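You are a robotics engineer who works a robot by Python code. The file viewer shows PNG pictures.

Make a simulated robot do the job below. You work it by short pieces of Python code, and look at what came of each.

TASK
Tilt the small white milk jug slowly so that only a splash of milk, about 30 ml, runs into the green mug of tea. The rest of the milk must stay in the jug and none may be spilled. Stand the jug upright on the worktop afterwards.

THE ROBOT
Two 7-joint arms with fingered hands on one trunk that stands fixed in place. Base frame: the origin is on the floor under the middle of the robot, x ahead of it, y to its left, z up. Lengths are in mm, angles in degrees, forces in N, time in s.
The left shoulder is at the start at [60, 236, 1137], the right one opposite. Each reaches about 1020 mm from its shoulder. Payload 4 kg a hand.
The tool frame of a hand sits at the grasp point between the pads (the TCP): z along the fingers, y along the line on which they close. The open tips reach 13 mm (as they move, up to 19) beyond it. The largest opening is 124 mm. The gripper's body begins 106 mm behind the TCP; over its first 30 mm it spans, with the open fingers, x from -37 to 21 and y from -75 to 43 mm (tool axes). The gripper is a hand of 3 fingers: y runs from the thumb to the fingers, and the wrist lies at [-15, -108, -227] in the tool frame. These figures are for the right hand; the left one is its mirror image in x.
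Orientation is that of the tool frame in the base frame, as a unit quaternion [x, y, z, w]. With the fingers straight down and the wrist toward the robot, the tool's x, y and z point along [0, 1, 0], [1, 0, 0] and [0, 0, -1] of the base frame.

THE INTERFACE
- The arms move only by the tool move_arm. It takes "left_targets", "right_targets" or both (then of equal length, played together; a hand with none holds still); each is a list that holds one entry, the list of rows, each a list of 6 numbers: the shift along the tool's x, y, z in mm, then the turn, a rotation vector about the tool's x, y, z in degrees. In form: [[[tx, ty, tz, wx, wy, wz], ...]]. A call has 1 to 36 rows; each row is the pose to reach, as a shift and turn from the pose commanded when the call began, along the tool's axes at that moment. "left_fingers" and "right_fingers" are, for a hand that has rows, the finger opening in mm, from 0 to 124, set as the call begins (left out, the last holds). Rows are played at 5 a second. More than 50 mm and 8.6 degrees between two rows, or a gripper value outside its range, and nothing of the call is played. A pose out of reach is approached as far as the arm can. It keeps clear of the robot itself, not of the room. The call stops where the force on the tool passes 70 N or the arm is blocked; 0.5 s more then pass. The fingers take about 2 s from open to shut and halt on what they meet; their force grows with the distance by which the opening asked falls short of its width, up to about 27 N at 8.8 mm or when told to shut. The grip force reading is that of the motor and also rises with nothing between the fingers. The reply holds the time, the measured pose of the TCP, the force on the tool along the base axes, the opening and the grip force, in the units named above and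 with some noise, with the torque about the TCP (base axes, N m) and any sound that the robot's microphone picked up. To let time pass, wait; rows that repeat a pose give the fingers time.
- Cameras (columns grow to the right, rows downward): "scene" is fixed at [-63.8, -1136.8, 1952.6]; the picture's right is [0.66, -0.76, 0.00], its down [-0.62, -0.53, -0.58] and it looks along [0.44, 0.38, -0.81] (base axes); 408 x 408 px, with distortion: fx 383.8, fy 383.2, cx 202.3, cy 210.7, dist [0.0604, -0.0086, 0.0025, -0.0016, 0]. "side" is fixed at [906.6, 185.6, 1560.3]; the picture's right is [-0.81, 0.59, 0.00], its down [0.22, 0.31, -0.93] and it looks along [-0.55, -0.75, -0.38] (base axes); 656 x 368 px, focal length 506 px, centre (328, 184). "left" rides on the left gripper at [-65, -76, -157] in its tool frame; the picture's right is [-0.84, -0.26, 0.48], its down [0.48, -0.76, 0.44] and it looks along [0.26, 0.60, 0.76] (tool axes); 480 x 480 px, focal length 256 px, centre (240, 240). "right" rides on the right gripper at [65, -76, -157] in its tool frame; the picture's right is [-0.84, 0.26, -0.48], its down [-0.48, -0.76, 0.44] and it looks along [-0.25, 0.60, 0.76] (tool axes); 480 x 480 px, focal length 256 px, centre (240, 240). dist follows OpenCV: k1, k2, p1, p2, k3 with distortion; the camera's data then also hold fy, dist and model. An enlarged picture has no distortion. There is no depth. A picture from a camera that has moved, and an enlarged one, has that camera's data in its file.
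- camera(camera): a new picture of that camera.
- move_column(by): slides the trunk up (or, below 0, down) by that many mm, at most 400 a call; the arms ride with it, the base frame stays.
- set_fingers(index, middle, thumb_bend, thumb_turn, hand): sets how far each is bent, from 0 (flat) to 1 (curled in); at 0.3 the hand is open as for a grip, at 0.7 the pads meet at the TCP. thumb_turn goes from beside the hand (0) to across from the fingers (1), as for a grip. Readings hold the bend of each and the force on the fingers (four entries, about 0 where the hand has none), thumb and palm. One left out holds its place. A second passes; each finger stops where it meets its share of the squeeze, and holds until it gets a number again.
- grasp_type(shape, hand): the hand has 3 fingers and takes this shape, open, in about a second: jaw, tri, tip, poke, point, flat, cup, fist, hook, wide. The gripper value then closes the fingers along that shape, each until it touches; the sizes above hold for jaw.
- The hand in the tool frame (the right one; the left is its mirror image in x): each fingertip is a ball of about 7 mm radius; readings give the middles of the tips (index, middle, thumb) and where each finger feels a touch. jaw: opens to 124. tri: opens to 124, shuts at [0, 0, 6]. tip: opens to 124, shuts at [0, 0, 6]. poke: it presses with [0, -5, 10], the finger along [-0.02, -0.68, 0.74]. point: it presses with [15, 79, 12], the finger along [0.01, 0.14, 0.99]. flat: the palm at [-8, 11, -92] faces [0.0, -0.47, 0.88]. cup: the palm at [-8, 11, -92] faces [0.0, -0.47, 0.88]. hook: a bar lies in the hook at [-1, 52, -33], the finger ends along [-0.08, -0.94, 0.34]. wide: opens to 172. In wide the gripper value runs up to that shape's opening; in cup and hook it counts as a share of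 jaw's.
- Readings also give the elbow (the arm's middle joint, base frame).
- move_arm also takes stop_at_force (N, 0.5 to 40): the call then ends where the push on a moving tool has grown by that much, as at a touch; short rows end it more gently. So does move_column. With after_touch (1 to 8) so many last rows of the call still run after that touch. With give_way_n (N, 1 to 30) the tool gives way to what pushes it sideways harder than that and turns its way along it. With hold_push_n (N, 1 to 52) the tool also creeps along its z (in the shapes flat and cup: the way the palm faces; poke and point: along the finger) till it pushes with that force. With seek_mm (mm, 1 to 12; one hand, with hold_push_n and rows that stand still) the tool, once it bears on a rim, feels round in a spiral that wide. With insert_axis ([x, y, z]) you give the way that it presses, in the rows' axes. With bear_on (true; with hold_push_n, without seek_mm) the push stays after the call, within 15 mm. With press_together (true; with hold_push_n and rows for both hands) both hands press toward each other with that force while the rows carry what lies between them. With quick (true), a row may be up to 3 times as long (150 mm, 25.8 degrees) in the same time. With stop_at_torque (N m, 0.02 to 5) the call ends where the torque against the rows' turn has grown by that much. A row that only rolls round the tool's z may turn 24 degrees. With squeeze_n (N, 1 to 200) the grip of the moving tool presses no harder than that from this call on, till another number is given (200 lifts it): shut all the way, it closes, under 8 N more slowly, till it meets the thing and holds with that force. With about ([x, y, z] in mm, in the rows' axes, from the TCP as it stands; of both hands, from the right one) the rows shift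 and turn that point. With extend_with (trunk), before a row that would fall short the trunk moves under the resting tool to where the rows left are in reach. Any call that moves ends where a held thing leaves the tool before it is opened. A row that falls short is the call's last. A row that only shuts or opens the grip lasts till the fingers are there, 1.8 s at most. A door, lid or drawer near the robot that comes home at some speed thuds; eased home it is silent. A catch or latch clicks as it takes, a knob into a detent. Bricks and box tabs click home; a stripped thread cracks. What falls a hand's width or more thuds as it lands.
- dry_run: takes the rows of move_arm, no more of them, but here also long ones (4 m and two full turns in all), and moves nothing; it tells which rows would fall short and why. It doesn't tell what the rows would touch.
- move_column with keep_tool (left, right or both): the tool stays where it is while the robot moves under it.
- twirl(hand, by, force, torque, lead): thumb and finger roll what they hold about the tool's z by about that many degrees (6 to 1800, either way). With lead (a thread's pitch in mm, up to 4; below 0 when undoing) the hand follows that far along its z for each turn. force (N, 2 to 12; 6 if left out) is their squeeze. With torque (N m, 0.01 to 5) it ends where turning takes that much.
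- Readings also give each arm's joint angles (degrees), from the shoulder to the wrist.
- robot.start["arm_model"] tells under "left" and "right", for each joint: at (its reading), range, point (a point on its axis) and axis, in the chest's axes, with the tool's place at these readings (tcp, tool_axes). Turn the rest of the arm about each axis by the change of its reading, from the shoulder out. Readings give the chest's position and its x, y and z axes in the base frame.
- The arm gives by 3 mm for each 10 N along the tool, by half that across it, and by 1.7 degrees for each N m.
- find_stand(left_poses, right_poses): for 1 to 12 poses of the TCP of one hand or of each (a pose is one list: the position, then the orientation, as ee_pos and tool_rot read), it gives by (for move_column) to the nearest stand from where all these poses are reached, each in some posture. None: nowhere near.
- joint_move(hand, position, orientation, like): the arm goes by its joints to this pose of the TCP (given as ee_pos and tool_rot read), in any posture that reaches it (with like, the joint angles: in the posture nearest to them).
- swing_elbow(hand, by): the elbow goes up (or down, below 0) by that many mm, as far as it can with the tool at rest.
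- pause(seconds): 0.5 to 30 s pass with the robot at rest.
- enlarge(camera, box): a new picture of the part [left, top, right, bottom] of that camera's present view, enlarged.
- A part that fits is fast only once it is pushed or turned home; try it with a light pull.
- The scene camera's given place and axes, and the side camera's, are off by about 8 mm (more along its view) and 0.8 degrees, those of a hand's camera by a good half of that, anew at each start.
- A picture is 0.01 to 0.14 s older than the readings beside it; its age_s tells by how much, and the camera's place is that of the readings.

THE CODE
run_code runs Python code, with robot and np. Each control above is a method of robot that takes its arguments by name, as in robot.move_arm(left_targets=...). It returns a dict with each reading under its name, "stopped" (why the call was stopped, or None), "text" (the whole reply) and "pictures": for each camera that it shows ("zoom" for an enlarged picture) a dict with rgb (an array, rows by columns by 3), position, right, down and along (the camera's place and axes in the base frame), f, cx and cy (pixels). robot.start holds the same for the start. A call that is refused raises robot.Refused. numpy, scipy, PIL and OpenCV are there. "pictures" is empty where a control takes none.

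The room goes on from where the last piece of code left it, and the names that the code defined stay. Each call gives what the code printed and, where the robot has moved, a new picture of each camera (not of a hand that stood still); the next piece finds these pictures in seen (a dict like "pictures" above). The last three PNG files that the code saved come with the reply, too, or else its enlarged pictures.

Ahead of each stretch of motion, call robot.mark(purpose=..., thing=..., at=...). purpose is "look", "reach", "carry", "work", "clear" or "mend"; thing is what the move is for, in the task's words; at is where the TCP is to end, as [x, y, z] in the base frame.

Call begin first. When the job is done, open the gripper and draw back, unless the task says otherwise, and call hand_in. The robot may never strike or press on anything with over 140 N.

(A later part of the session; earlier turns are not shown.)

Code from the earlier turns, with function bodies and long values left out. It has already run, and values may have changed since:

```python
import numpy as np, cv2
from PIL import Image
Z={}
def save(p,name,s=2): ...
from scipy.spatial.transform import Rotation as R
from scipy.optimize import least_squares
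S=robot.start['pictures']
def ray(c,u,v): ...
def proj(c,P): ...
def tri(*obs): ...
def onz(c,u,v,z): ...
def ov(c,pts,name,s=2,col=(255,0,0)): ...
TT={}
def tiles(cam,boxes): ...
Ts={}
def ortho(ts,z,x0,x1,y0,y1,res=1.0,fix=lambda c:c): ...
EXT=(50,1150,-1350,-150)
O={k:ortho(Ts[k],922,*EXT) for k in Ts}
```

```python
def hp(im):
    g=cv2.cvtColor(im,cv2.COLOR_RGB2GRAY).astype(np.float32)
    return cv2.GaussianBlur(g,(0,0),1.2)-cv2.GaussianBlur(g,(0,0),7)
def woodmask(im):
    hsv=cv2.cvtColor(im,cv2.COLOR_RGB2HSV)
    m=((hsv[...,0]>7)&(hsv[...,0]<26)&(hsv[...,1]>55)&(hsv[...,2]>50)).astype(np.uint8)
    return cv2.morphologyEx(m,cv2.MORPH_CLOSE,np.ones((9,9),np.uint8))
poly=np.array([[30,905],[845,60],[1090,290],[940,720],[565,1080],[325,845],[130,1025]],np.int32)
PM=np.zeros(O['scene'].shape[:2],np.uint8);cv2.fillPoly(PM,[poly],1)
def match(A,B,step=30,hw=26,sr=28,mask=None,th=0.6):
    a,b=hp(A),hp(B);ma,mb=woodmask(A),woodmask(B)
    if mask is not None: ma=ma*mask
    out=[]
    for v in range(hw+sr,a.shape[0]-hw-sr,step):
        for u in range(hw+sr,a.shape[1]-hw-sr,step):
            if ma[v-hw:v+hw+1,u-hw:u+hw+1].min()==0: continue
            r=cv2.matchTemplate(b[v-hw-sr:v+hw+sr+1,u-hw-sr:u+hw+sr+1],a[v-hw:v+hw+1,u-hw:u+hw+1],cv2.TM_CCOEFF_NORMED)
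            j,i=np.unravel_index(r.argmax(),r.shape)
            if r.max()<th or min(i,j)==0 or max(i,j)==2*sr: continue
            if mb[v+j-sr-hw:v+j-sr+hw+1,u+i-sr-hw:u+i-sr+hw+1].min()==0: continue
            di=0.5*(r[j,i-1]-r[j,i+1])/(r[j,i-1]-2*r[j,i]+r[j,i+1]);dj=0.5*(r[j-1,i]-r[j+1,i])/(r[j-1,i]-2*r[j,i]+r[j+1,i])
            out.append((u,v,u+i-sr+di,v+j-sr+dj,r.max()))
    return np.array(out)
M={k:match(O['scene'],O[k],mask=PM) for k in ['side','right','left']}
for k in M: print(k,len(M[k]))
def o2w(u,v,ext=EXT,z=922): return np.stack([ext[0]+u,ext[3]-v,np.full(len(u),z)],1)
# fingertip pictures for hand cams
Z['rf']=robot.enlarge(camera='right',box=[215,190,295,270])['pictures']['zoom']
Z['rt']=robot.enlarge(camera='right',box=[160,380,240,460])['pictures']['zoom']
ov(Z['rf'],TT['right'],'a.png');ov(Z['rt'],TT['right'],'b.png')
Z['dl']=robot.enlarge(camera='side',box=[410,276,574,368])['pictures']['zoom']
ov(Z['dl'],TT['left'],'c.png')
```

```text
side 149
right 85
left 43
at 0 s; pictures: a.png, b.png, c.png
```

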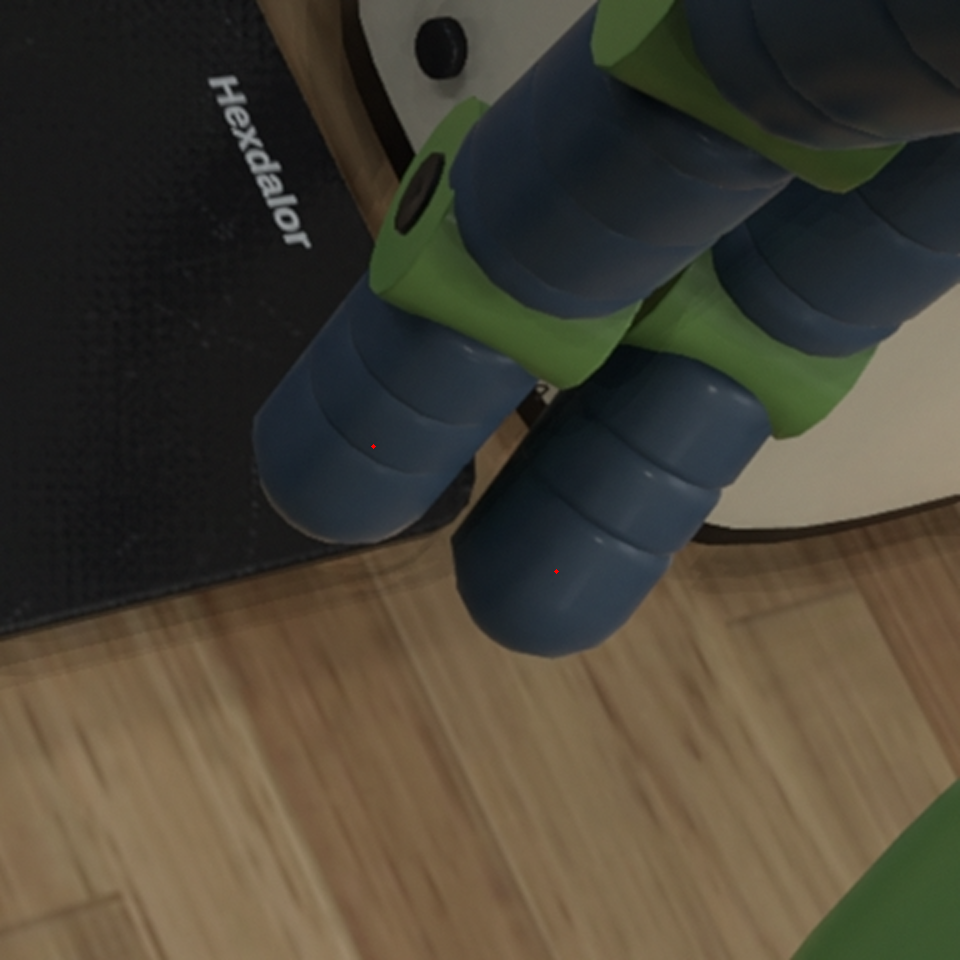

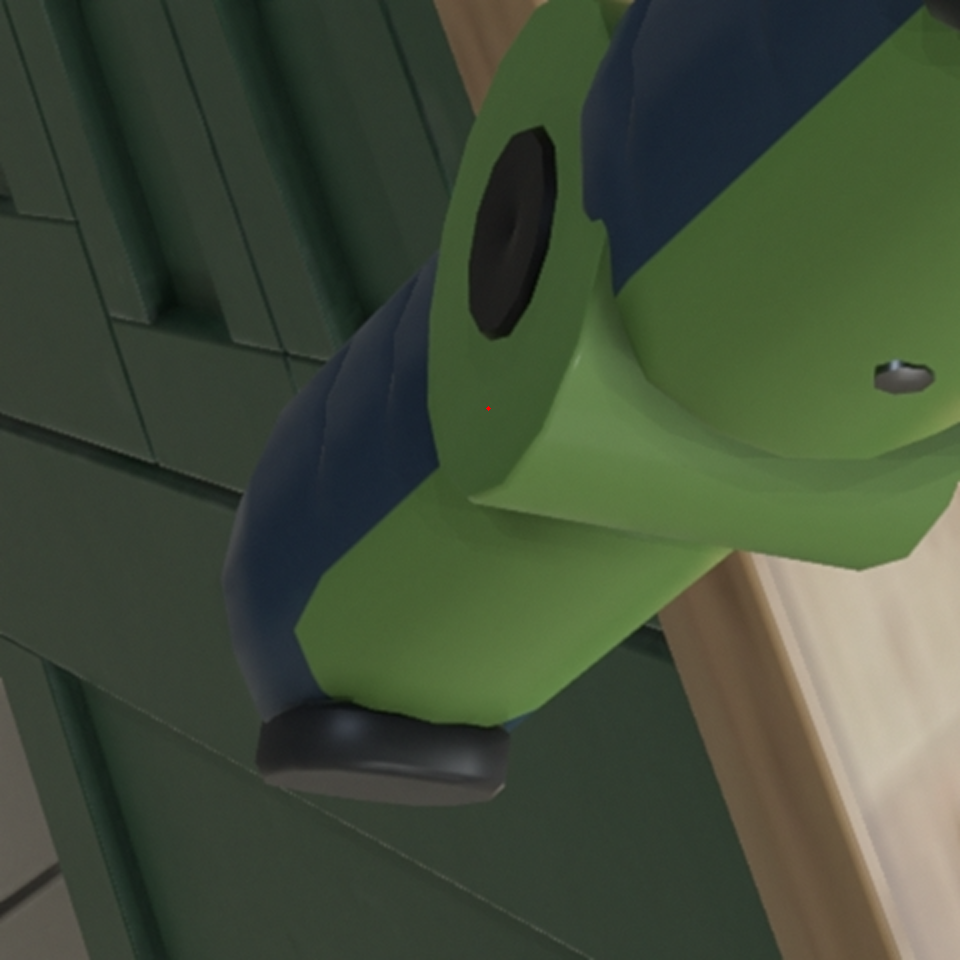

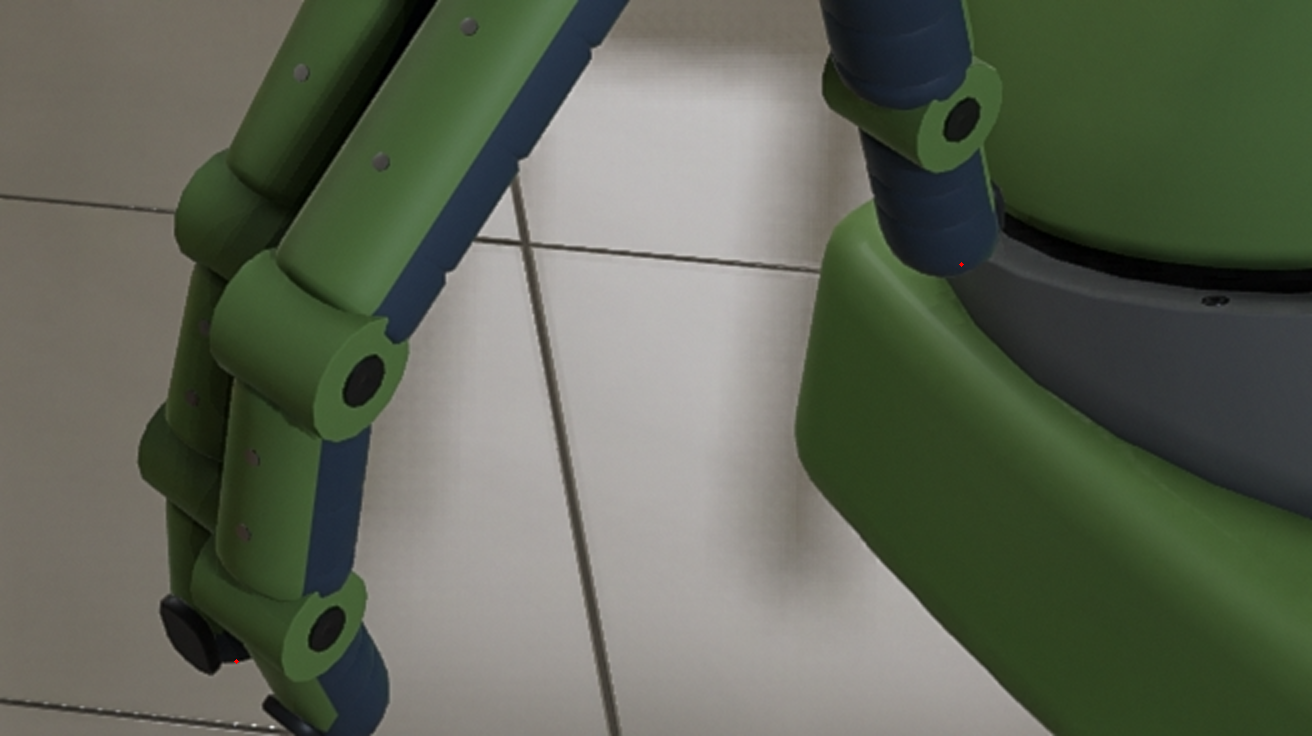

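```python
def corr(c,p):
    # p: shift (camera axes) and rotvec deg (camera axes)
    A=np.stack([c['right'],c['down'],c['along']],1)
    U,_,Vt=np.linalg.svd(A);A=U@Vt
    B=A@R.from_rotvec(np.radians(p[3:6])).as_matrix()
    d=dict(c);d['position']=np.array(c['position'])+A@p[:3];d['right'],d['down'],d['along']=B.T
    return d
names=['scene','side','right','left']
base={k:{a:b for a,b in Ts[k][0].items() if a!='rgb'} for k in names}
def backz(c,uv,z):
    d=c['along']+np.outer((uv[:,0]-c['cx'])/c['f'],c['right'])+np.outer((uv[:,1]-c['cy'])/c['f'],c['down'])
    return c['position']+d*((z-c['position'][2])/d[:,2])[:,None]
MP={k:(proj(base['scene'],o2w(M[k][:,0],M[k][:,1])),proj(base[k],o2w(M[k][:,2],M[k][:,3]))) for k in M}
GC=[('scene',Z['sh'],TT['right'],[(598,394),(655,427),(199,746)]),
    ('scene',Z['sl'],TT['left'],[(665,483),(627,462),(236,698)]),
    ('side',Z['dh'],TT['right'][[0,2]],[(346,632),(1043,406)]),
    ('side',Z['dl'],TT['left'],[(220,612),(335,690),(942,222)]),
    ('right',Z['rf'],TT['right'][:2],[(355,443),(556,556)]),
    ('right',Z['rt'],TT['right'][2:],[(395,570)])]
FP=[[('scene',Z['sj'],241,260),('side',Z['dj'],360,58),('right',Z['rj'],425,421)],
    [('scene',Z['sm'],201,196),('side',Z['dm'],341.5,104)]]
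def res(x,parts=False):
    P={k:x[6*i:6*i+6] for i,k in enumerate(names)};z=x[24];r=[]
    for k in M:
        r.append(((backz(corr(base['scene'],P['scene']),MP[k][0],z)-backz(corr(base[k],P[k]),MP[k][1],z))[:,:2]/1.5).ravel())
    for k,c,T,uv in GC:
        cc=corr(c,P[k]);dist=(T-cc['position'])@cc['along']
        r.append(((proj(cc,T)-np.array(uv)/2)*dist[:,None]/cc['f']/1.2).ravel())
    for f in FP:
        rs=[ray(corr(c,P[k]),u,v) for k,c,u,v in f]
        A=sum(np.eye(3)-np.outer(d,d) for o,d in rs);b=sum((np.eye(3)-np.outer(d,d))@o for o,d in rs);X=np.linalg.solve(A,b)
        r.append(np.concatenate([np.cross(X-o,d) for o,d in rs])/1.0)
    for k in names:
        s=1 if k in('scene','side') else 0.6
        r.append(P[k]/(np.array([5,5,9,.55,.55,.55])*s))
    return r if parts else np.concatenate(r)
sol=least_squares(res,np.r_[np.zeros(24),922],loss='soft_l1')
X=sol.x;CP={k:X[6*i:6*i+6] for i,k in enumerate(names)};ZW=X[24]
print({k:v.round(2) for k,v in CP.items()},ZW)
for r in res(X,True): print(np.round(r,1) if len(r)<12 else (np.median(abs(r)).round(2),abs(r).max().round(1)))
print(np.sqrt(np.diag(np.linalg.inv(sol.jac.T@sol.jac))).round(2))
kk={'s':'scene','d':'side','r':'right'}
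C={k:corr(v,CP[kk[k[0]]]) for k,v in Z.items()}
print('spout',tri((C['sj'],241,260),(C['dj'],360,58),(C['rj'],425,421)))
print('mug',tri((C['sm'],201,196),(C['dm'],341.5,104)))
```

```text
{'scene': array([ 2.99, -0.78, 10.72, -0.18,  0.23,  0.71]), 'side': array([ -1.3 ,  -6.9 , -10.4 ,  -0.99,  -0.12,  -0.03]), 'right': array([ 1.39,  0.21,  7.29,  0.25,  0.07, -0.03]), 'left': array([ 0.96,  4.9 , -0.39, -0.1 ,  0.12,  0.36])} 910.6423673918249
(np.float64(0.14), np.float64(5.0))
(np.float64(0.19), np.float64(9.5))
(np.float64(0.14), np.float64(0.4))
[ 0.3  0.2 -0.3  1.1 -0.7 -0.9]
[ 0.3  0.1  0.4  0.2 -1.5 -0.9]
[-0.4 -0.5 -1.  -0.2]
[ 1.1 -0.2 -0.5  0.2  0.1  0.1]
[-0.2  0.5 -0.9  1.5]
[ 1.  -1.2]
[-0.3 -0.5 -0.2  0.3  0.2 -0.6  0.  -0.   0.1]
[-0.1 -0.1 -0.   0.   0.  -0.1]
[ 0.6 -0.2  1.2 -0.3  0.4  1.3]
[-0.3 -1.4 -1.2 -1.8 -0.2 -0.1]
[ 0.5  0.1  1.3  0.8  0.2 -0.1]
[ 0.3  1.6 -0.1 -0.3  0.4  1.1]
[2.33 2.12 2.95 0.11 0.11 0.09 1.52 1.1  2.21 0.05 0.1  0.05 0.88 0.9
 0.89 0.11 0.1  0.08 2.35 1.79 2.99 0.17 0.21 0.17 0.86]
spout (array([  483.3, -1059.3,  1010.5]), [0.6, 0.7, 0.1])
mug (array([  165.8, -1004.3,  1005.9]), [0.1, 0.1])
at 0 s; pictures: none, as the robot has not moved
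```

```python
def orth1(c,z,cx,cy,half=70,res=0.25):
    return ortho([c],z,cx-half,cx+half,cy-half,cy+half,res)
rows=[]
for z in (1004,1007,1010):
    rows.append(np.hstack([orth1(C[k],z,500,-1035,55,0.25) for k in ('sj','dj','rj')]))
im=np.vstack(rows).copy()
for i in range(0,im.shape[0],440):
  for j in range(0,im.shape[1],440):
    for a in range(20,440,40):
        for b in range(20,440,40): cv2.circle(im,(j+a,i+b),1,(255,0,0),-1)
Image.fromarray(im).save('a.png')
Z['dj2']=robot.enlarge(camera='side',box=[140,186,222,236])['pictures']['zoom'];C['dj2']=corr(Z['dj2'],CP['side'])
save(Z['dj'],'b.png',2);save(Z['rj'],'c.png',2)
```

```text
at 0 s; pictures: a.png, b.png, c.png
```

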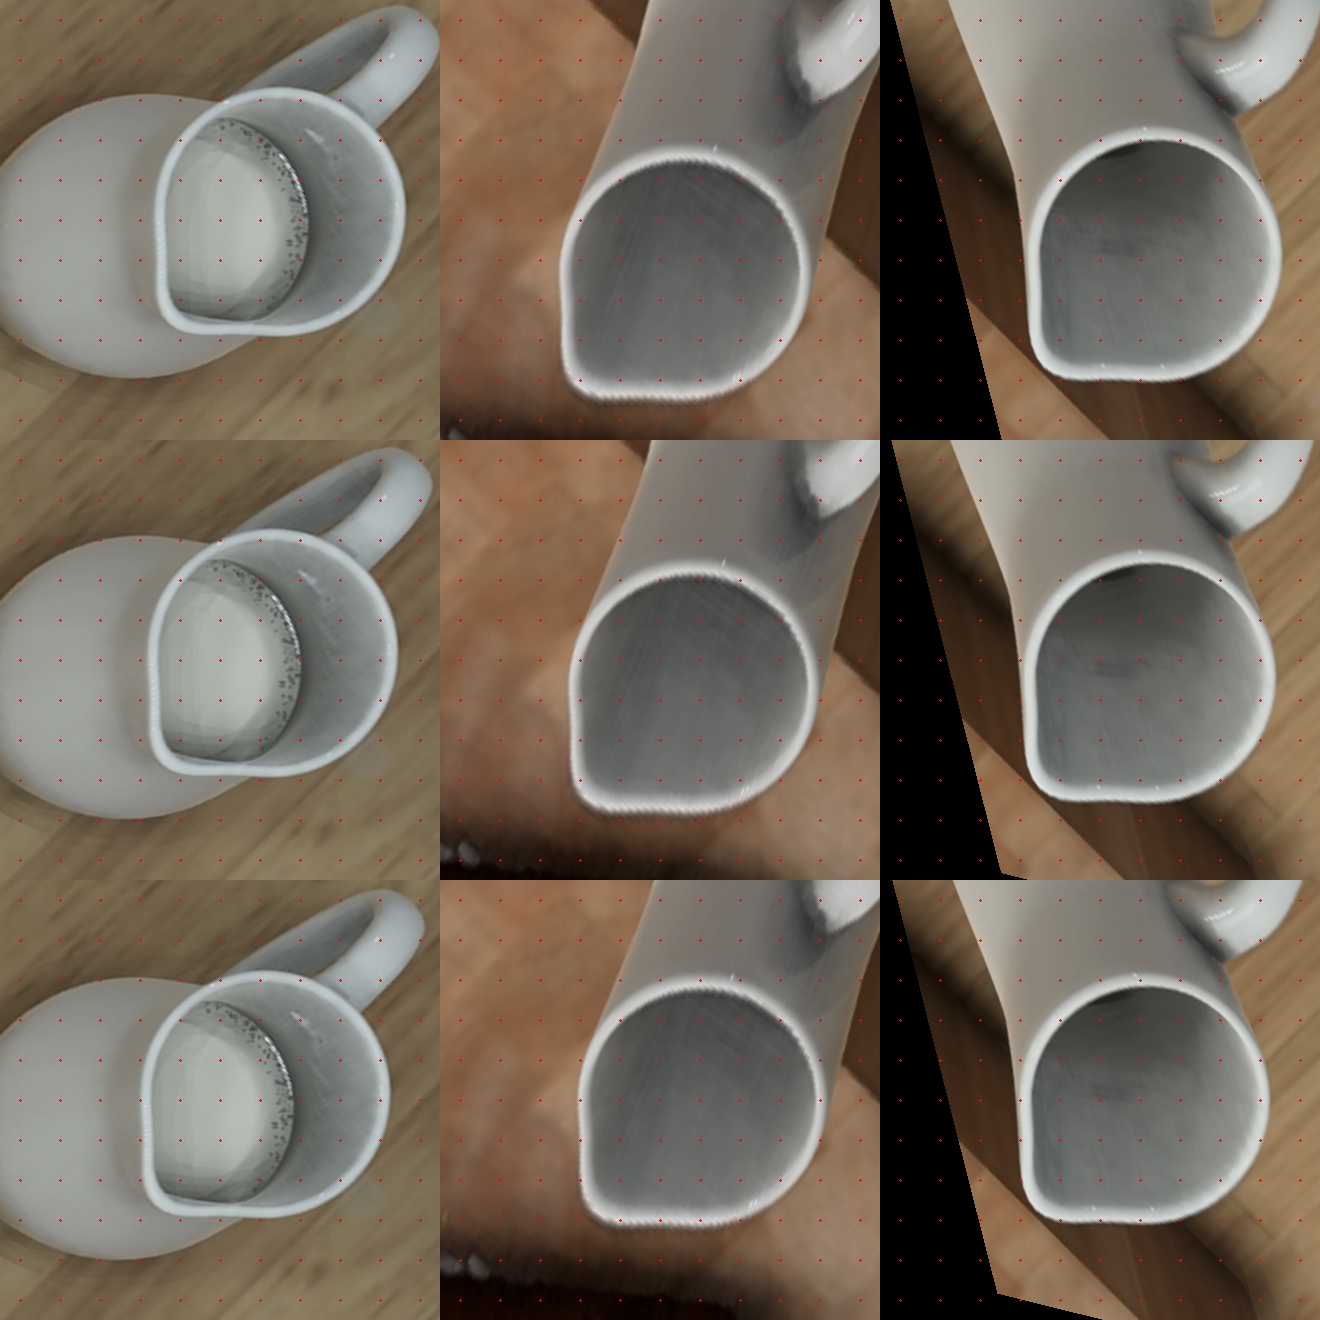

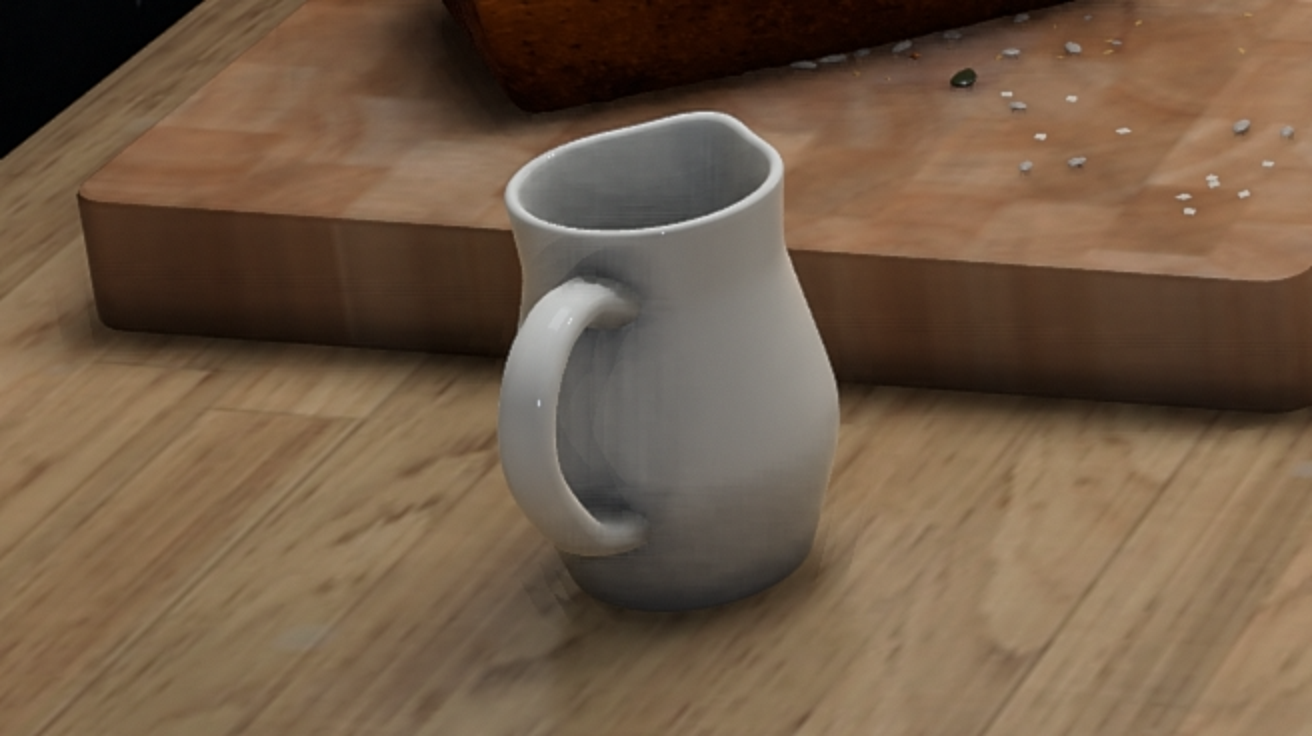

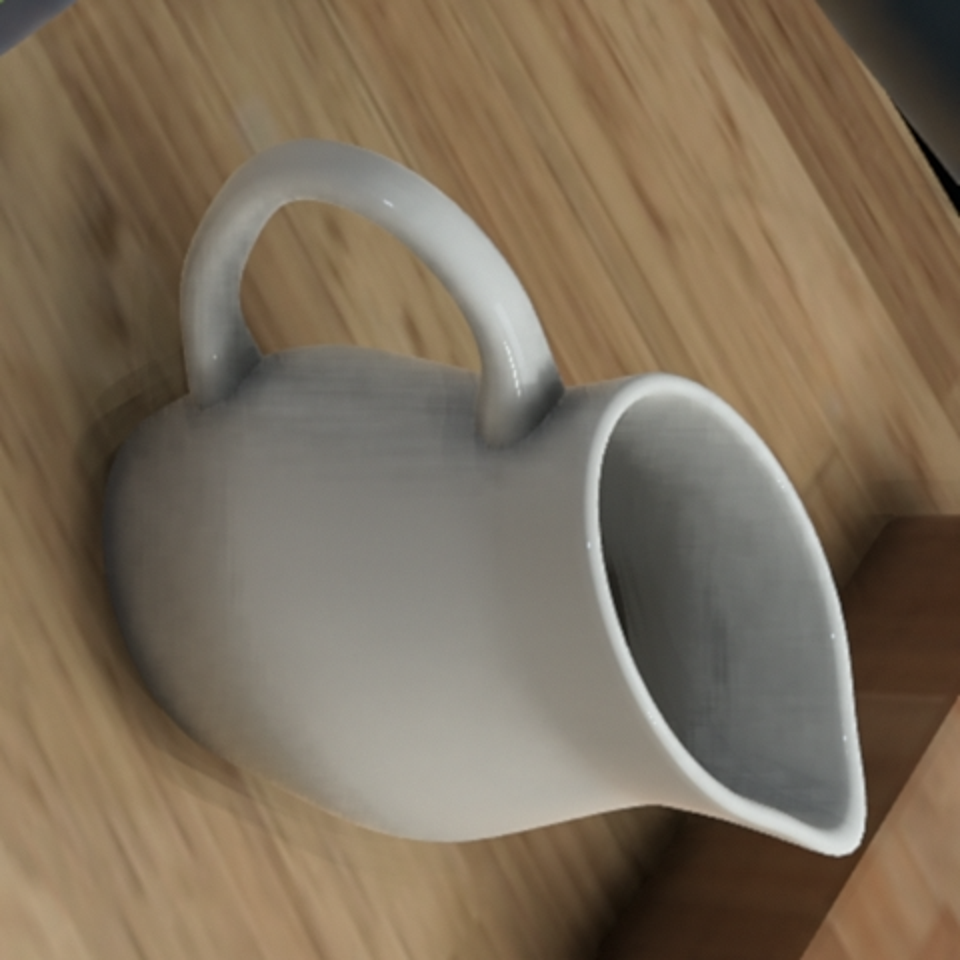

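```python
from scipy.interpolate import PchipInterpolator as PC
sil={'dj':[(783,200),(783,230),(790,265),(805,305),(825,350),(837,390),(839,420),(833,460),(822,505),(812,550),(800,570),(760,592),(700,608),(660,611),(600,603),(575,582),(560,555),(507,205),(517,240),(523,280),(521,315)],
'rj':[(105,540),(112,470),(135,430),(180,402),(270,355),(330,346),(400,355),(470,372),(570,388),(620,380),(120,630),(160,700),(230,765),(300,802),(370,830),(440,842),(520,832),(600,813)],
'sj':[(225,490),(232,440),(262,385),(300,353),(240,560),(290,635),(370,662),(450,645),(520,585),(545,530),(550,480)]}
RY=[ray(C[k],u/2,v/2) for k in sil for u,v in sil[k]]
HK=np.array([0,4,12,22,32,42,52,62,72,82,91,99.]);hs=np.linspace(0,99,199)
Z0=910.5
def rs(x):
    f=PC(HK,x[2:])(hs);r=[]
    for o,d in RY:
        P=o+np.outer((Z0+hs-o[2])/d[2],d)
        r.append((np.linalg.norm(P[:,:2]-x[:2],axis=1)-f).min())
    return np.r_[r,0.15*np.diff(np.diff(x[2:])/np.diff(HK))*10,(x[-1]-31.2)]
s=least_squares(rs,np.r_[511.5,-1034,[28,30,33,36,37,37,35,32,30,29,30,31]],loss='soft_l1',f_scale=.4)
print(s.x.round(1));print(rs(s.x).round(1))
JC=s.x[:2];prof=PC(HK,s.x[2:])
def circ(c,z,r,n=60):
    a=np.linspace(0,2*np.pi,n,endpoint=False);return np.stack([c[0]+r*np.cos(a),c[1]+r*np.sin(a),np.full(n,z)],1)
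# milk edge
edge=[(325,350),(350,337),(390,332),(430,338),(470,356),(505,385),(528,418),(536,445)]
for h in range(50,90,3):
    P=np.array([onz(C['sj'],u/2,v/2,Z0+h) for u,v in edge]);print(h,(np.linalg.norm(P[:,:2]-JC,axis=1)).round(1),round(float(prof(h)),1))
# mug
rim=[(198,390),(402,185),(605,395),(402,599),(260,240),(548,250),(255,535),(548,540)]
P=np.array([onz(C['sm'],u/2,v/2,1005) for u,v in rim])
s2=least_squares(lambda x:np.linalg.norm(P[:,:2]-x[:2],axis=1)-x[2],[166,-1004,40]);print(s2.x,s2.fun.round(1));MC=s2.x[:2]
edge=[(240,357),(290,291),(385,253),(470,272),(530,325),(565,410)]
for h in range(55,90,3):
    P=np.array([onz(C['sm'],u/2,v/2,Z0+h) for u,v in edge]);print(h,(np.linalg.norm(P[:,:2]-MC,axis=1)).round(1))
ov(C['sj'],np.vstack([circ(JC,Z0+h,prof(h)) for h in (0,40,99)]),'a.png')
ov(C['sm'],np.vstack([circ(MC,1005,s2.x[2]),circ(MC,1005,s2.x[2]-4.5),circ(MC,Z0,s2.x[2])]),'b.png')
```

```text
[  510.9 -1033.3    24.7    28.6    30.8    34.6    36.7    37.2    35.3
    32.7    30.7    29.3    30.     31.1]
[ 0.1 -0.1 -0.5 -0.3 -0.1  0.1  0.2 -0.4  0.   0.4  1.5 -0.1 -0.7 -0.4
  1.5  0.3  0.2 -0.1 -0.   0.2  0.1 -0.1  0.3 -0.1 -0.3 -0.  -0.  -0.3
  0.  -0.1 -0.1  0.5 -0.4  0.3  0.3  0.3  0.2  0.1  0.3 -0.2  0.2  0.2
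  0.1 -0.6 -0.6 -0.8  0.1 -0.2 -0.3  0.1 -1.   0.2 -0.2 -0.2 -0.4 -0.1
  0.1  0.1  0.3  0.1 -0.1]
50 [34.3 36.1 37.3 38.  37.9 37.3 36.4 34.9] 35.8
53 [33.1 34.6 35.6 36.1 36.1 35.6 34.9 33.7] 35.1
56 [32.  33.2 33.9 34.3 34.2 33.9 33.4 32.5] 34.3
59 [30.9 31.8 32.2 32.4 32.4 32.2 32.  31.4] 33.5
62 [29.9 30.5 30.5 30.6 30.5 30.5 30.6 30.4] 32.7
65 [29.  29.2 28.9 28.7 28.6 28.8 29.3 29.4] 32.0
68 [28.2 28.  27.3 26.9 26.8 27.2 28.1 28.5] 31.4
71 [27.5 26.9 25.7 25.1 24.9 25.6 26.9 27.7] 30.9
74 [26.8 25.8 24.1 23.3 23.1 24.  25.8 27. ] 30.4
77 [26.3 24.8 22.6 21.4 21.2 22.5 24.8 26.4] 29.8
80 [25.9 24.  21.2 19.6 19.4 21.  23.9 25.9] 29.4
83 [25.6 23.2 19.8 17.8 17.6 19.6 23.  25.6] 29.3
86 [25.5 22.6 18.6 16.1 15.8 18.3 22.4 25.4] 29.5
89 [25.5 22.1 17.4 14.3 14.  17.1 21.8 25.3] 29.8
[  166.77359204 -1003.57581271    40.02075032] [ 0.1 -0.2  0.1 -0.3 -0.2  0.3  0.4 -0.1]
55 [35.5 36.6 38.  38.  37.  35.8]
58 [35.1 35.9 37.1 37.1 36.3 35.4]
61 [34.8 35.3 36.2 36.3 35.6 35.1]
64 [34.5 34.6 35.3 35.4 35.  34.7]
67 [34.2 34.  34.4 34.5 34.3 34.4]
70 [33.9 33.3 33.5 33.6 33.6 34.1]
73 [33.6 32.7 32.6 32.8 32.9 33.8]
76 [33.4 32.1 31.8 31.9 32.3 33.6]
79 [33.2 31.5 30.9 31.  31.7 33.3]
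82 [32.9 30.9 30.  30.2 31.  33.1]
85 [32.8 30.3 29.1 29.3 30.4 32.9]
88 [32.6 29.8 28.2 28.5 29.8 32.7]
at 0 s; pictures: a.png, b.png
```

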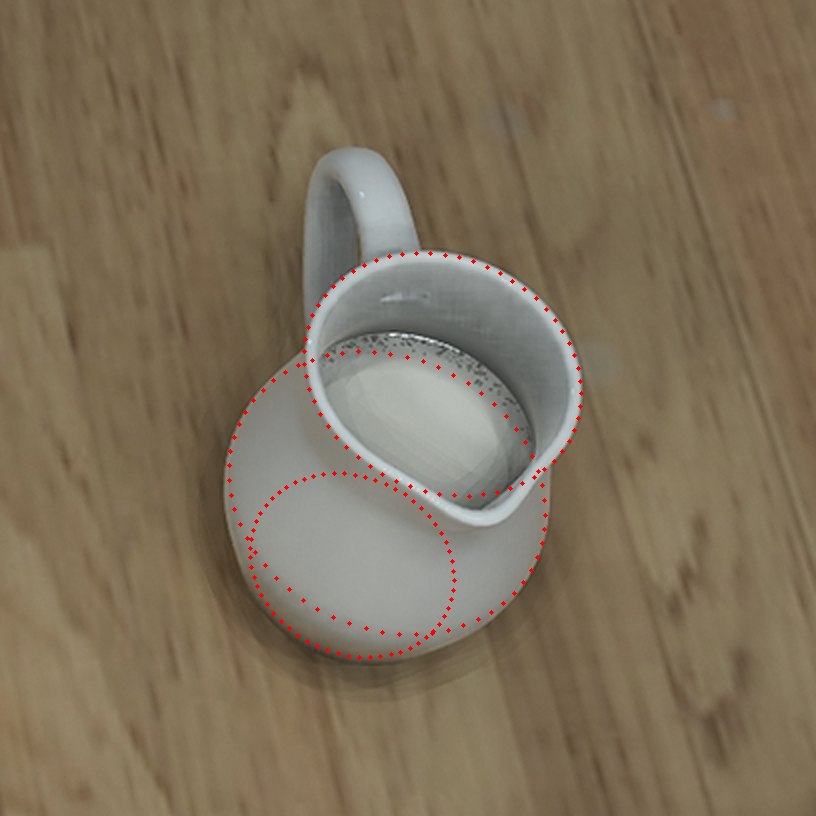

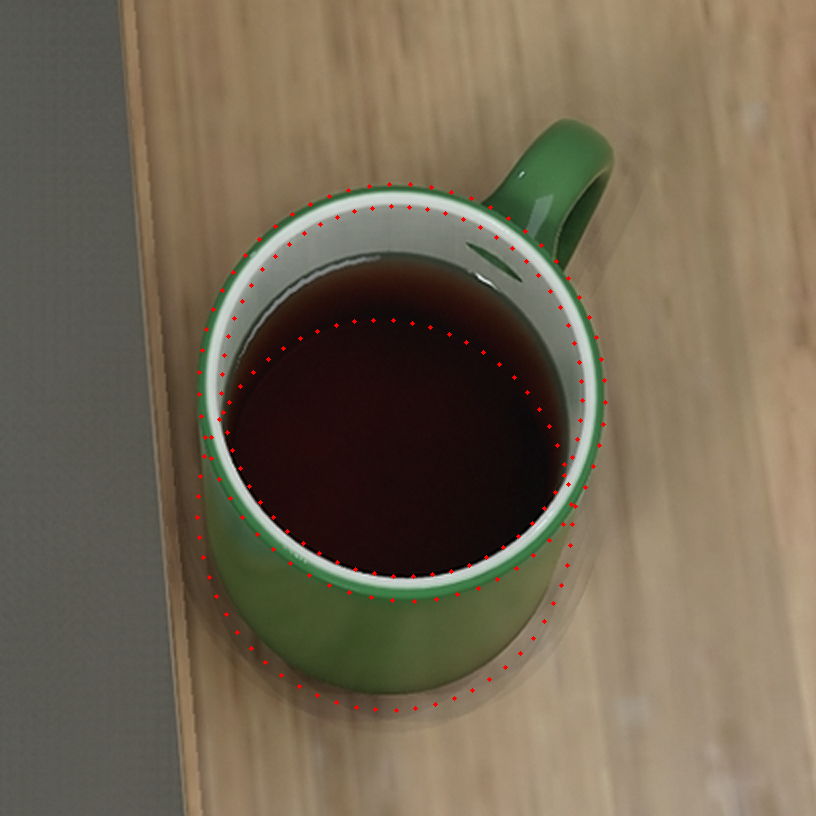

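```python
from scipy.spatial.transform import Slerp
# inner volume model
g=np.arange(-42,42.01,0.7);hh=np.arange(5.25,99.5,0.5)
GX,GY,GH=np.meshgrid(g,g,hh,indexing='ij')
ang=np.abs(np.arctan2(GY,GX));rr=np.hypot(GX,GY)
sp=8.6*np.clip((GH-78)/21.5,0,1)**1.5*np.exp(-(ang/0.42)**2)
ins=rr<prof(GH)-3+sp
VX,VH=GX[ins],GH[ins];dv=.7*.7*.5/1000
def vol_h(h): return (VH<h).sum()*dv
def vol_t(t,head=0):
    t=np.radians(t);return ((VH-99.5)*np.cos(t)-(VX-37.5)*np.sin(t)<head).sum()*dv
print([(h,round(vol_h(h))) for h in (50,54,58,62,64,66,99)])
print([(t,round(vol_t(t)),round(vol_t(t,2))) for t in range(40,86,3)])
# handle shape from the right camera, in the plane at 45 deg
n=np.array([-1,1,0])/2**.5;J3=np.r_[JC,Z0]
def onpl(c,u,v,p0,n):
    o,d=ray(c,u,v);return o+d*((p0-o)@n)/(d@n)
for u,v in [(520,410),(510,330),(460,250),(390,190),(310,168),(250,195),(212,290),(225,380)]:
    P=onpl(C['rj'],u/2,v/2,J3,n)-J3;print('handle',round(np.hypot(*P[:2]),1),round(P[2],1))
R0=R.from_quat(robot.start['right_tool_rot']);p0=np.array(robot.start['right_ee_pos'])
for nm,u,v in [('DIP',351,513),('PIP',378,311),('tIP',1025,284),('tMCP',958,88)]:
    xx={'DIP':18,'PIP':22,'tIP':8,'tMCP':12}[nm]
    print(nm,R0.inv().apply(onpl(C['dh'],u/2,v/2,p0+R0.apply([xx,0,0]),R0.apply([1,0,0]))-p0).round(1))
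def toolR(psi,gam):
    y=np.array([np.cos(np.radians(psi)),np.sin(np.radians(psi)),0]);a=np.radians(psi-90);g=np.radians(gam)
    z=np.array([np.cos(g)*np.cos(a),np.cos(g)*np.sin(a),-np.sin(g)])
    return R.from_matrix(np.stack([np.cross(y,z),y,z],1))
cmd=[p0.copy(),R0]
def rows(poses,c=None):
    c=c or cmd
    return [[*c[1].inv().apply(p-c[0]).round(2).tolist(),*np.degrees((c[1].inv()*r).as_rotvec()).round(3).tolist()] for p,r in poses]
for psi in (-20,-25,-32):
  for gam in (25,32,40):
    Rg=toolR(psi,gam);G=np.r_[JC,Z0+40]-Rg.apply([0,0,6])
    d=robot.dry_run(right_targets=[rows([(G-Rg.apply([0,0,110]),Rg),(G,Rg)])])
    print(psi,gam,d['text'][:400])
```

```text
[(50, 142), (54, 155), (58, 168), (62, 179), (64, 185), (66, 190), (99, 268)]
[(40, 190, 198), (43, 179, 187), (46, 167, 175), (49, 153, 162), (52, 138, 147), (55, 122, 132), (58, 105, 115), (61, 88, 98), (64, 72, 81), (67, 57, 65), (70, 43, 51), (73, 31, 38), (76, 20, 26), (79, 11, 16), (82, 4, 8), (85, 1, 2)]
handle 29.3 82.6
handle 42.3 88.6
handle 55.8 87.4
handle 66.5 80.5
handle 71.4 67.6
handle 67.8 52.9
handle 51.9 34.8
handle 35.9 27.6
DIP [ 18.   72.4 -19. ]
PIP [ 22.   68.3 -51.6]
tIP [  8.  -60.1 -24.1]
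tMCP [ 12.  -44.3 -61.8]
-20 25 every row is in reach
right fingertips at the last pose, as now bent (base frame): [[576.0, -1052.0, 946.0], [574.0, -1059.0, 961.0], [447.0, -1006.0, 954.0]]
-20 32 every row is in reach
right fingertips at the last pose, as now bent (base frame): [[577.0, -1052.0, 946.0], [574.0, -1060.0, 961.0], [446.0, -1006.0, 955.0]]
-20 40 every row is in reach
right fingertips at the last pose, as now bent (base frame): [[577.0, -1051.0, 947.0], [573.0, -1061.0, 960.0], [446.0, -1006.0, 955.0]]
-25 25 every row is in reach
right fingertips at the last pose, as now bent (base frame): [[574.0, -1058.0, 946.0], [571.0, -1065.0, 961.0], [449.0, -1000.0, 954.0]]
-25 32 every row is in reach
right fingertips at the last pose, as now bent (base frame): [[575.0, -1057.0, 946.0], [571.0, -1066.0, 961.0], [449.0, -1001.0, 955.0]]
-25 40 every row is in reach
right fingertips at the last pose, as now bent (base frame): [[575.0, -1057.0, 947.0], [570.0, -1067.0, 960.0], [449.0, -1001.0, 955.0]]
-32 25 every row is in reach
right fingertips at the last pose, as now bent (base frame): [[571.0, -1066.0, 946.0], [567.0, -1072.0, 961.0], [454.0, -993.0, 954.0]]
-32 32 every row is in reach
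right fingertips at the last pose, as now bent (base frame): [[571.0, -1065.0, 946.0], [567.0, -1073.0, 961.0], [453.0, -993.0, 955.0]]
-32 40 every row is in reach
right fingertips at the last pose, as now bent (base frame): [[572.0, -1064.0, 947.0], [566.0, -1074.0, 960.0], [453.0, -994.0, 955.0]]
at 0 s; pictures: scene, side
```

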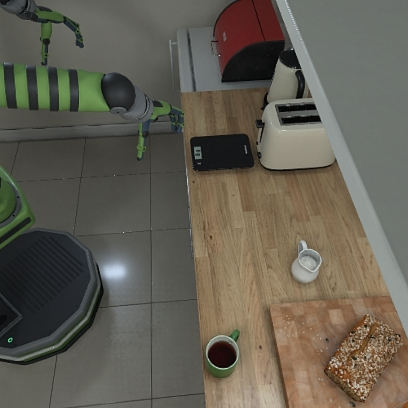

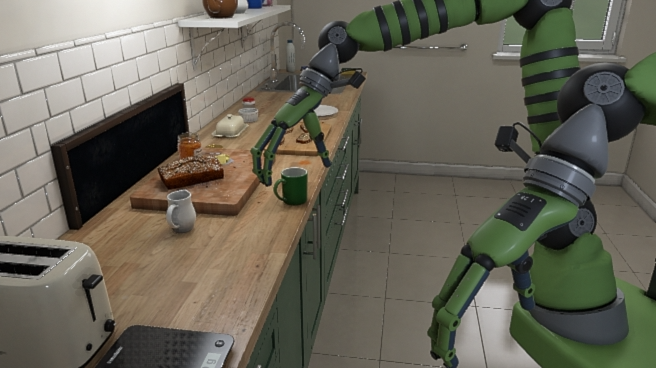

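```python
def ease(n): return (1-np.cos(np.pi*np.arange(1,n+1)/n))/2
def bez(pts,t):
    pts=[np.array(p,float) for p in pts]
    while len(pts)>1: pts=[a+(b-a)*t for a,b in zip(pts,pts[1:])]
    return pts[0]
def slerp(a,b,t): return a*R.from_rotvec((a.inv()*b).as_rotvec()*t)
def steps(poses):
    ps=[tuple(cmd)]+list(poses)
    return max(np.linalg.norm(b[0]-a[0]) for a,b in zip(ps,ps[1:])),max(np.degrees((a[1].inv()*b[1]).magnitude()) for a,b in zip(ps,ps[1:]))
LOG=[]
def show(r):
    for k in r:
        if k in('stopped','time','chest position') or k.startswith('right'): print(k,r[k])
    e=R.from_quat(r['right_tool_rot'])*cmd[1].inv()
    print('err',(np.array(r['right_ee_pos'])-cmd[0]).round(1),np.degrees(e.as_rotvec()).round(2))
def go(poses,**kw):
    r=robot.move_arm(right_targets=[rows(poses)],**kw)
    if not r['stopped']: cmd[:]=[np.array(poses[-1][0],float),poses[-1][1]]
    LOG.append(r);return r
cmd=[p0.copy(),R.from_quat([2**-.5,2**-.5,0,0])]
Rg=toolR(-30,30);zt=Rg.apply([0,0,1]);G=np.r_[JC,Z0+40]-7*zt
pre=G-95*zt
poses=[(bez([p0,p0+[70,-130,-40],pre-90*zt,pre],t),slerp(cmd[1],Rg,t)) for t in ease(17)]
print(steps(poses),pre,G)
d=robot.dry_run(right_targets=[rows(poses+[(G,Rg)])]);print(d['text'])
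if 'every row' in d['text']:
    robot.mark(purpose='reach',thing='milk jug',at=G.round().tolist())
    r=go(poses,right_fingers=110);show(r)
```

```text
(np.float64(49.57689594133304), np.float64(6.13140635743966)) [ 555.0366648  -956.83666128 1001.5       ] [  513.90045812 -1028.08666128   954.        ]
every row is in reach
right fingertips at the last pose, as now bent (base frame): [[572.0, -1062.0, 946.0], [568.0, -1070.0, 961.0], [452.0, -995.0, 955.0]]
stopped None
time 4.5
right_ee_pos [554.1, -957.3, 1002.8]
right_tool_rot [0.75, 0.434, -0.432, 0.25]
right_contact_force [0.2, 0.0, 0.2]
right_ft_torque [0.0, -0.05, 0.0]
right_finger_gap 109.0
right_grip_force 0.0
right_shape jaw
right_bend [0.35, 0.35, 0.35, 0.98]
right_finger forces [0.0, 0.1, 0.1, 0.1, 0.0, 0.0]
right_fingertips [[7.7, 61.9, 4.7], [-9.0, 62.2, 5.4], [0.2, -62.3, 4.6]]
right_joint angles [16.3, 62.6, -67.7, 60.4, -34.2, 9.7, 15.7]
right_elbow [393.8, -422.2, 1249.0]
right joints allow a turn about the tool's z of [80.0, -50.0]
chest position [2.8, -1.3, 1136.8]
err [-0.9 -0.5  1.3] [ 0.1  -0.06  0.11]
at 4 s; pictures: scene, right, side
```

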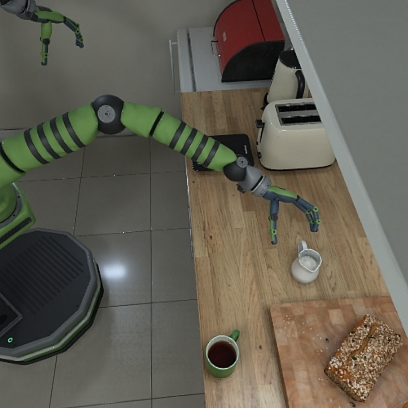

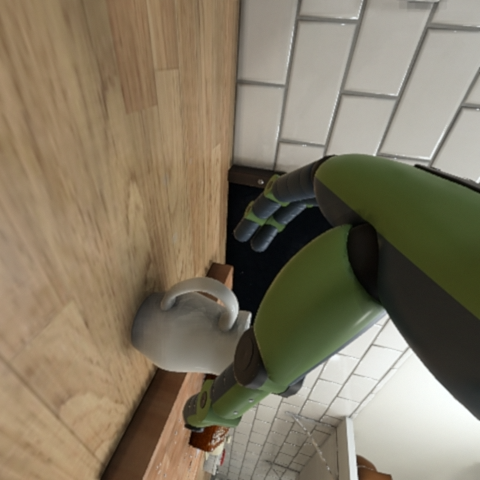

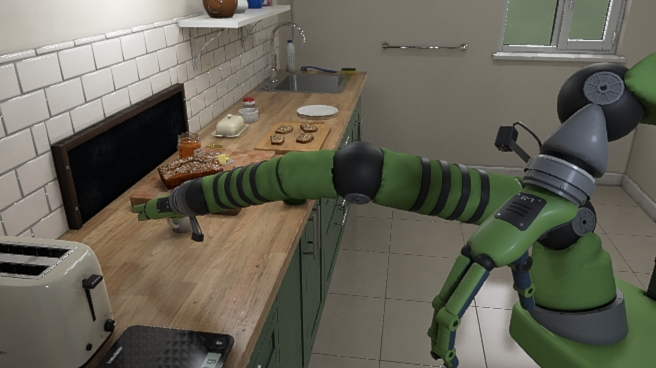

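```python
def zoom(cam,box): return corr(robot.enlarge(camera=cam,box=[int(round(b)) for b in box])['pictures']['zoom'],CP[cam])
def tips(r): return np.array(r['right_ee_pos'])+R.from_quat(r['right_tool_rot']).apply(r['right_fingertips'])
jp=np.vstack([circ(JC,Z0+h,prof(h)) for h in (0,22,42,62,82,99)])
a=zoom('right',[120,220,320,420]);ov(a,np.vstack([jp,tips(r)]),'a.png')
b=zoom('scene',[245,175,360,290]);ov(b,np.vstack([circ(JC,Z0+99,31),tips(r)]),'b.png')
```

```text
at 4 s; pictures: a.png, b.png
```

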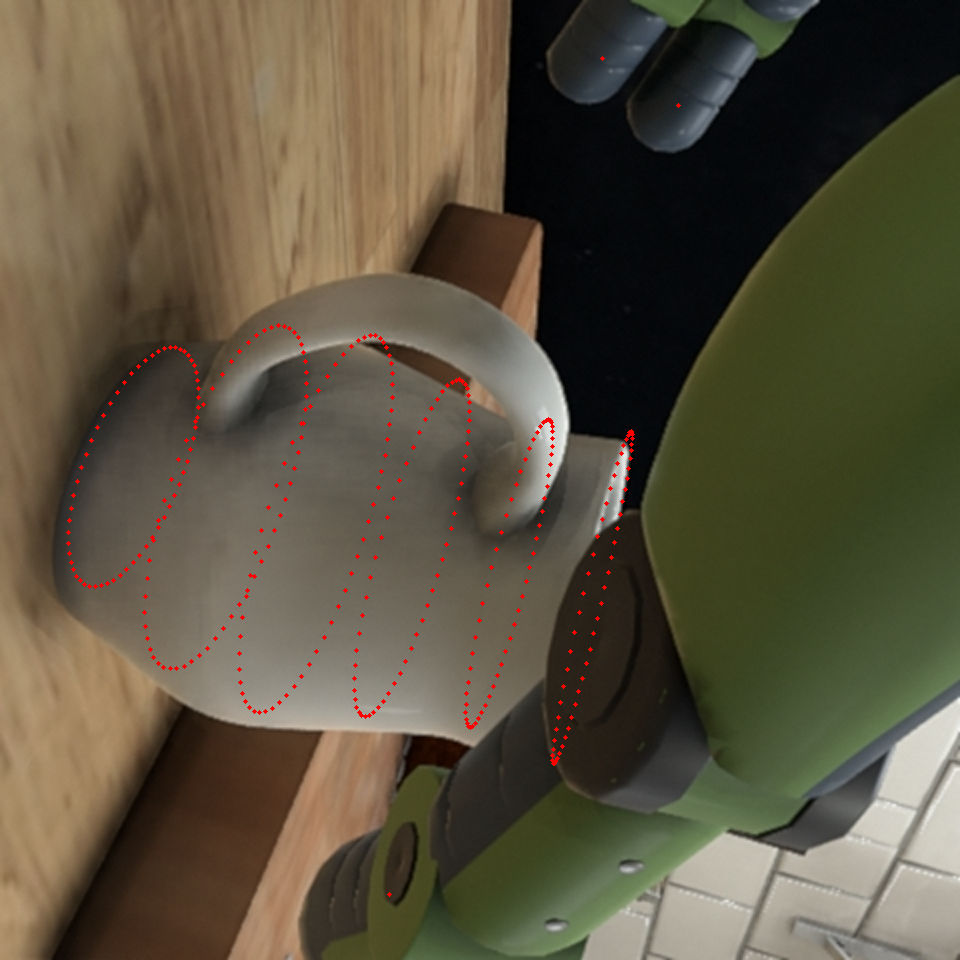

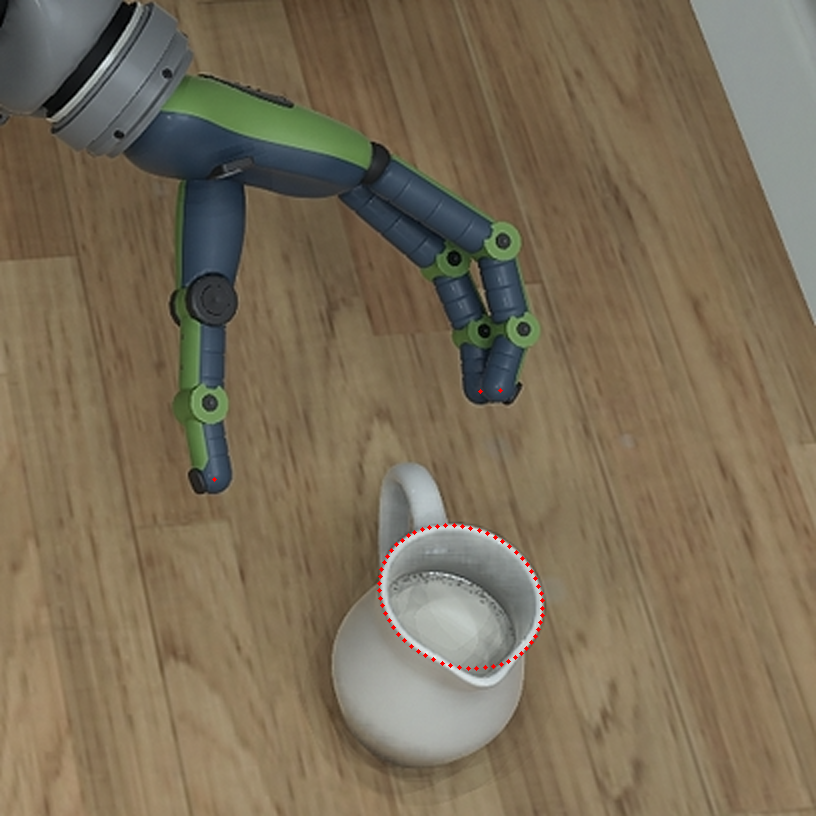

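```python
G=np.r_[JC,Z0+40]-4.5*zt-1.0*Rg.apply([0,1,0])
Rj0=R.from_euler('z',-135,degrees=True);pj0=np.r_[JC,Z0]
rel=[Rj0.inv().apply(G-pj0),Rj0.inv()*Rg]
LIP=np.array([39,0,99.5]);ZR=1006
def jugR(az,tilt): return R.from_euler('ZY',[az,tilt],degrees=True)
def tool_from_jug(pj,Rj): return (pj+Rj.apply(rel[0]),Rj*rel[1])
def pourpose(az,tilt,s,H):
    Rj=jugR(az,tilt);a=np.radians(az)
    lip=np.array([MC[0]+s*np.cos(a),MC[1]+s*np.sin(a),ZR+H])
    return tool_from_jug(lip-Rj.apply(LIP),Rj)
chain=[(G,Rg),(G+[0,0,60],Rg),pourpose(-122,10,-70,80),pourpose(-122,35,-12,38),pourpose(-122,50,-10,28),pourpose(-122,62,-10,24)]
d=robot.dry_run(right_targets=[rows(chain)]);print(d['text'])
if 'every row' in d['text']:
    robot.mark(purpose='reach',thing='milk jug',at=G.round().tolist())
    a=cmd[0].copy()
    r=go([(a+(G-a)*t,Rg) for t in ease(8)],right_fingers=96);show(r)
    a=zoom('right',[110,130,350,370]);ov(a,np.vstack([jp,tips(r)]),'a.png')
    b=zoom('scene',[255,200,350,295]);ov(b,np.vstack([circ(JC,Z0+99,31),tips(r)]),'b.png')
```

```text
every row is in reach
right fingertips at the last pose, as now bent (base frame): [[265.0, -952.0, 1052.0], [258.0, -968.0, 1052.0], [151.0, -908.0, 1024.0]]
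stopped None
time 6.4
right_ee_pos [511.2, -1029.1, 954.8]
right_tool_rot [0.75, 0.434, -0.432, 0.25]
right_contact_force [0.9, 0.0, 0.4]
right_ft_torque [0.0, 0.0, 0.01]
right_finger_gap 95.4
right_grip_force 0.1
right_shape jaw
right_bend [0.39, 0.39, 0.37, 0.99]
right_finger forces [0.1, 0.0, 0.0, 0.0, 0.1, 0.0]
right_fingertips [[8.4, 55.3, 4.8], [-9.1, 55.1, 5.3], [-1.0, -56.3, 4.0]]
right_joint angles [29.9, 65.7, -61.6, 49.2, -33.7, 8.0, 13.1]
right_elbow [362.8, -486.7, 1203.9]
right joints allow a turn about the tool's z of [60.0, -30.0]
chest position [2.7, -1.6, 1136.8]
err [-0.8  0.4  2. ] [ 0.1  -0.06  0.11]
at 6 s; pictures: scene, right, side, a.png, b.png
```

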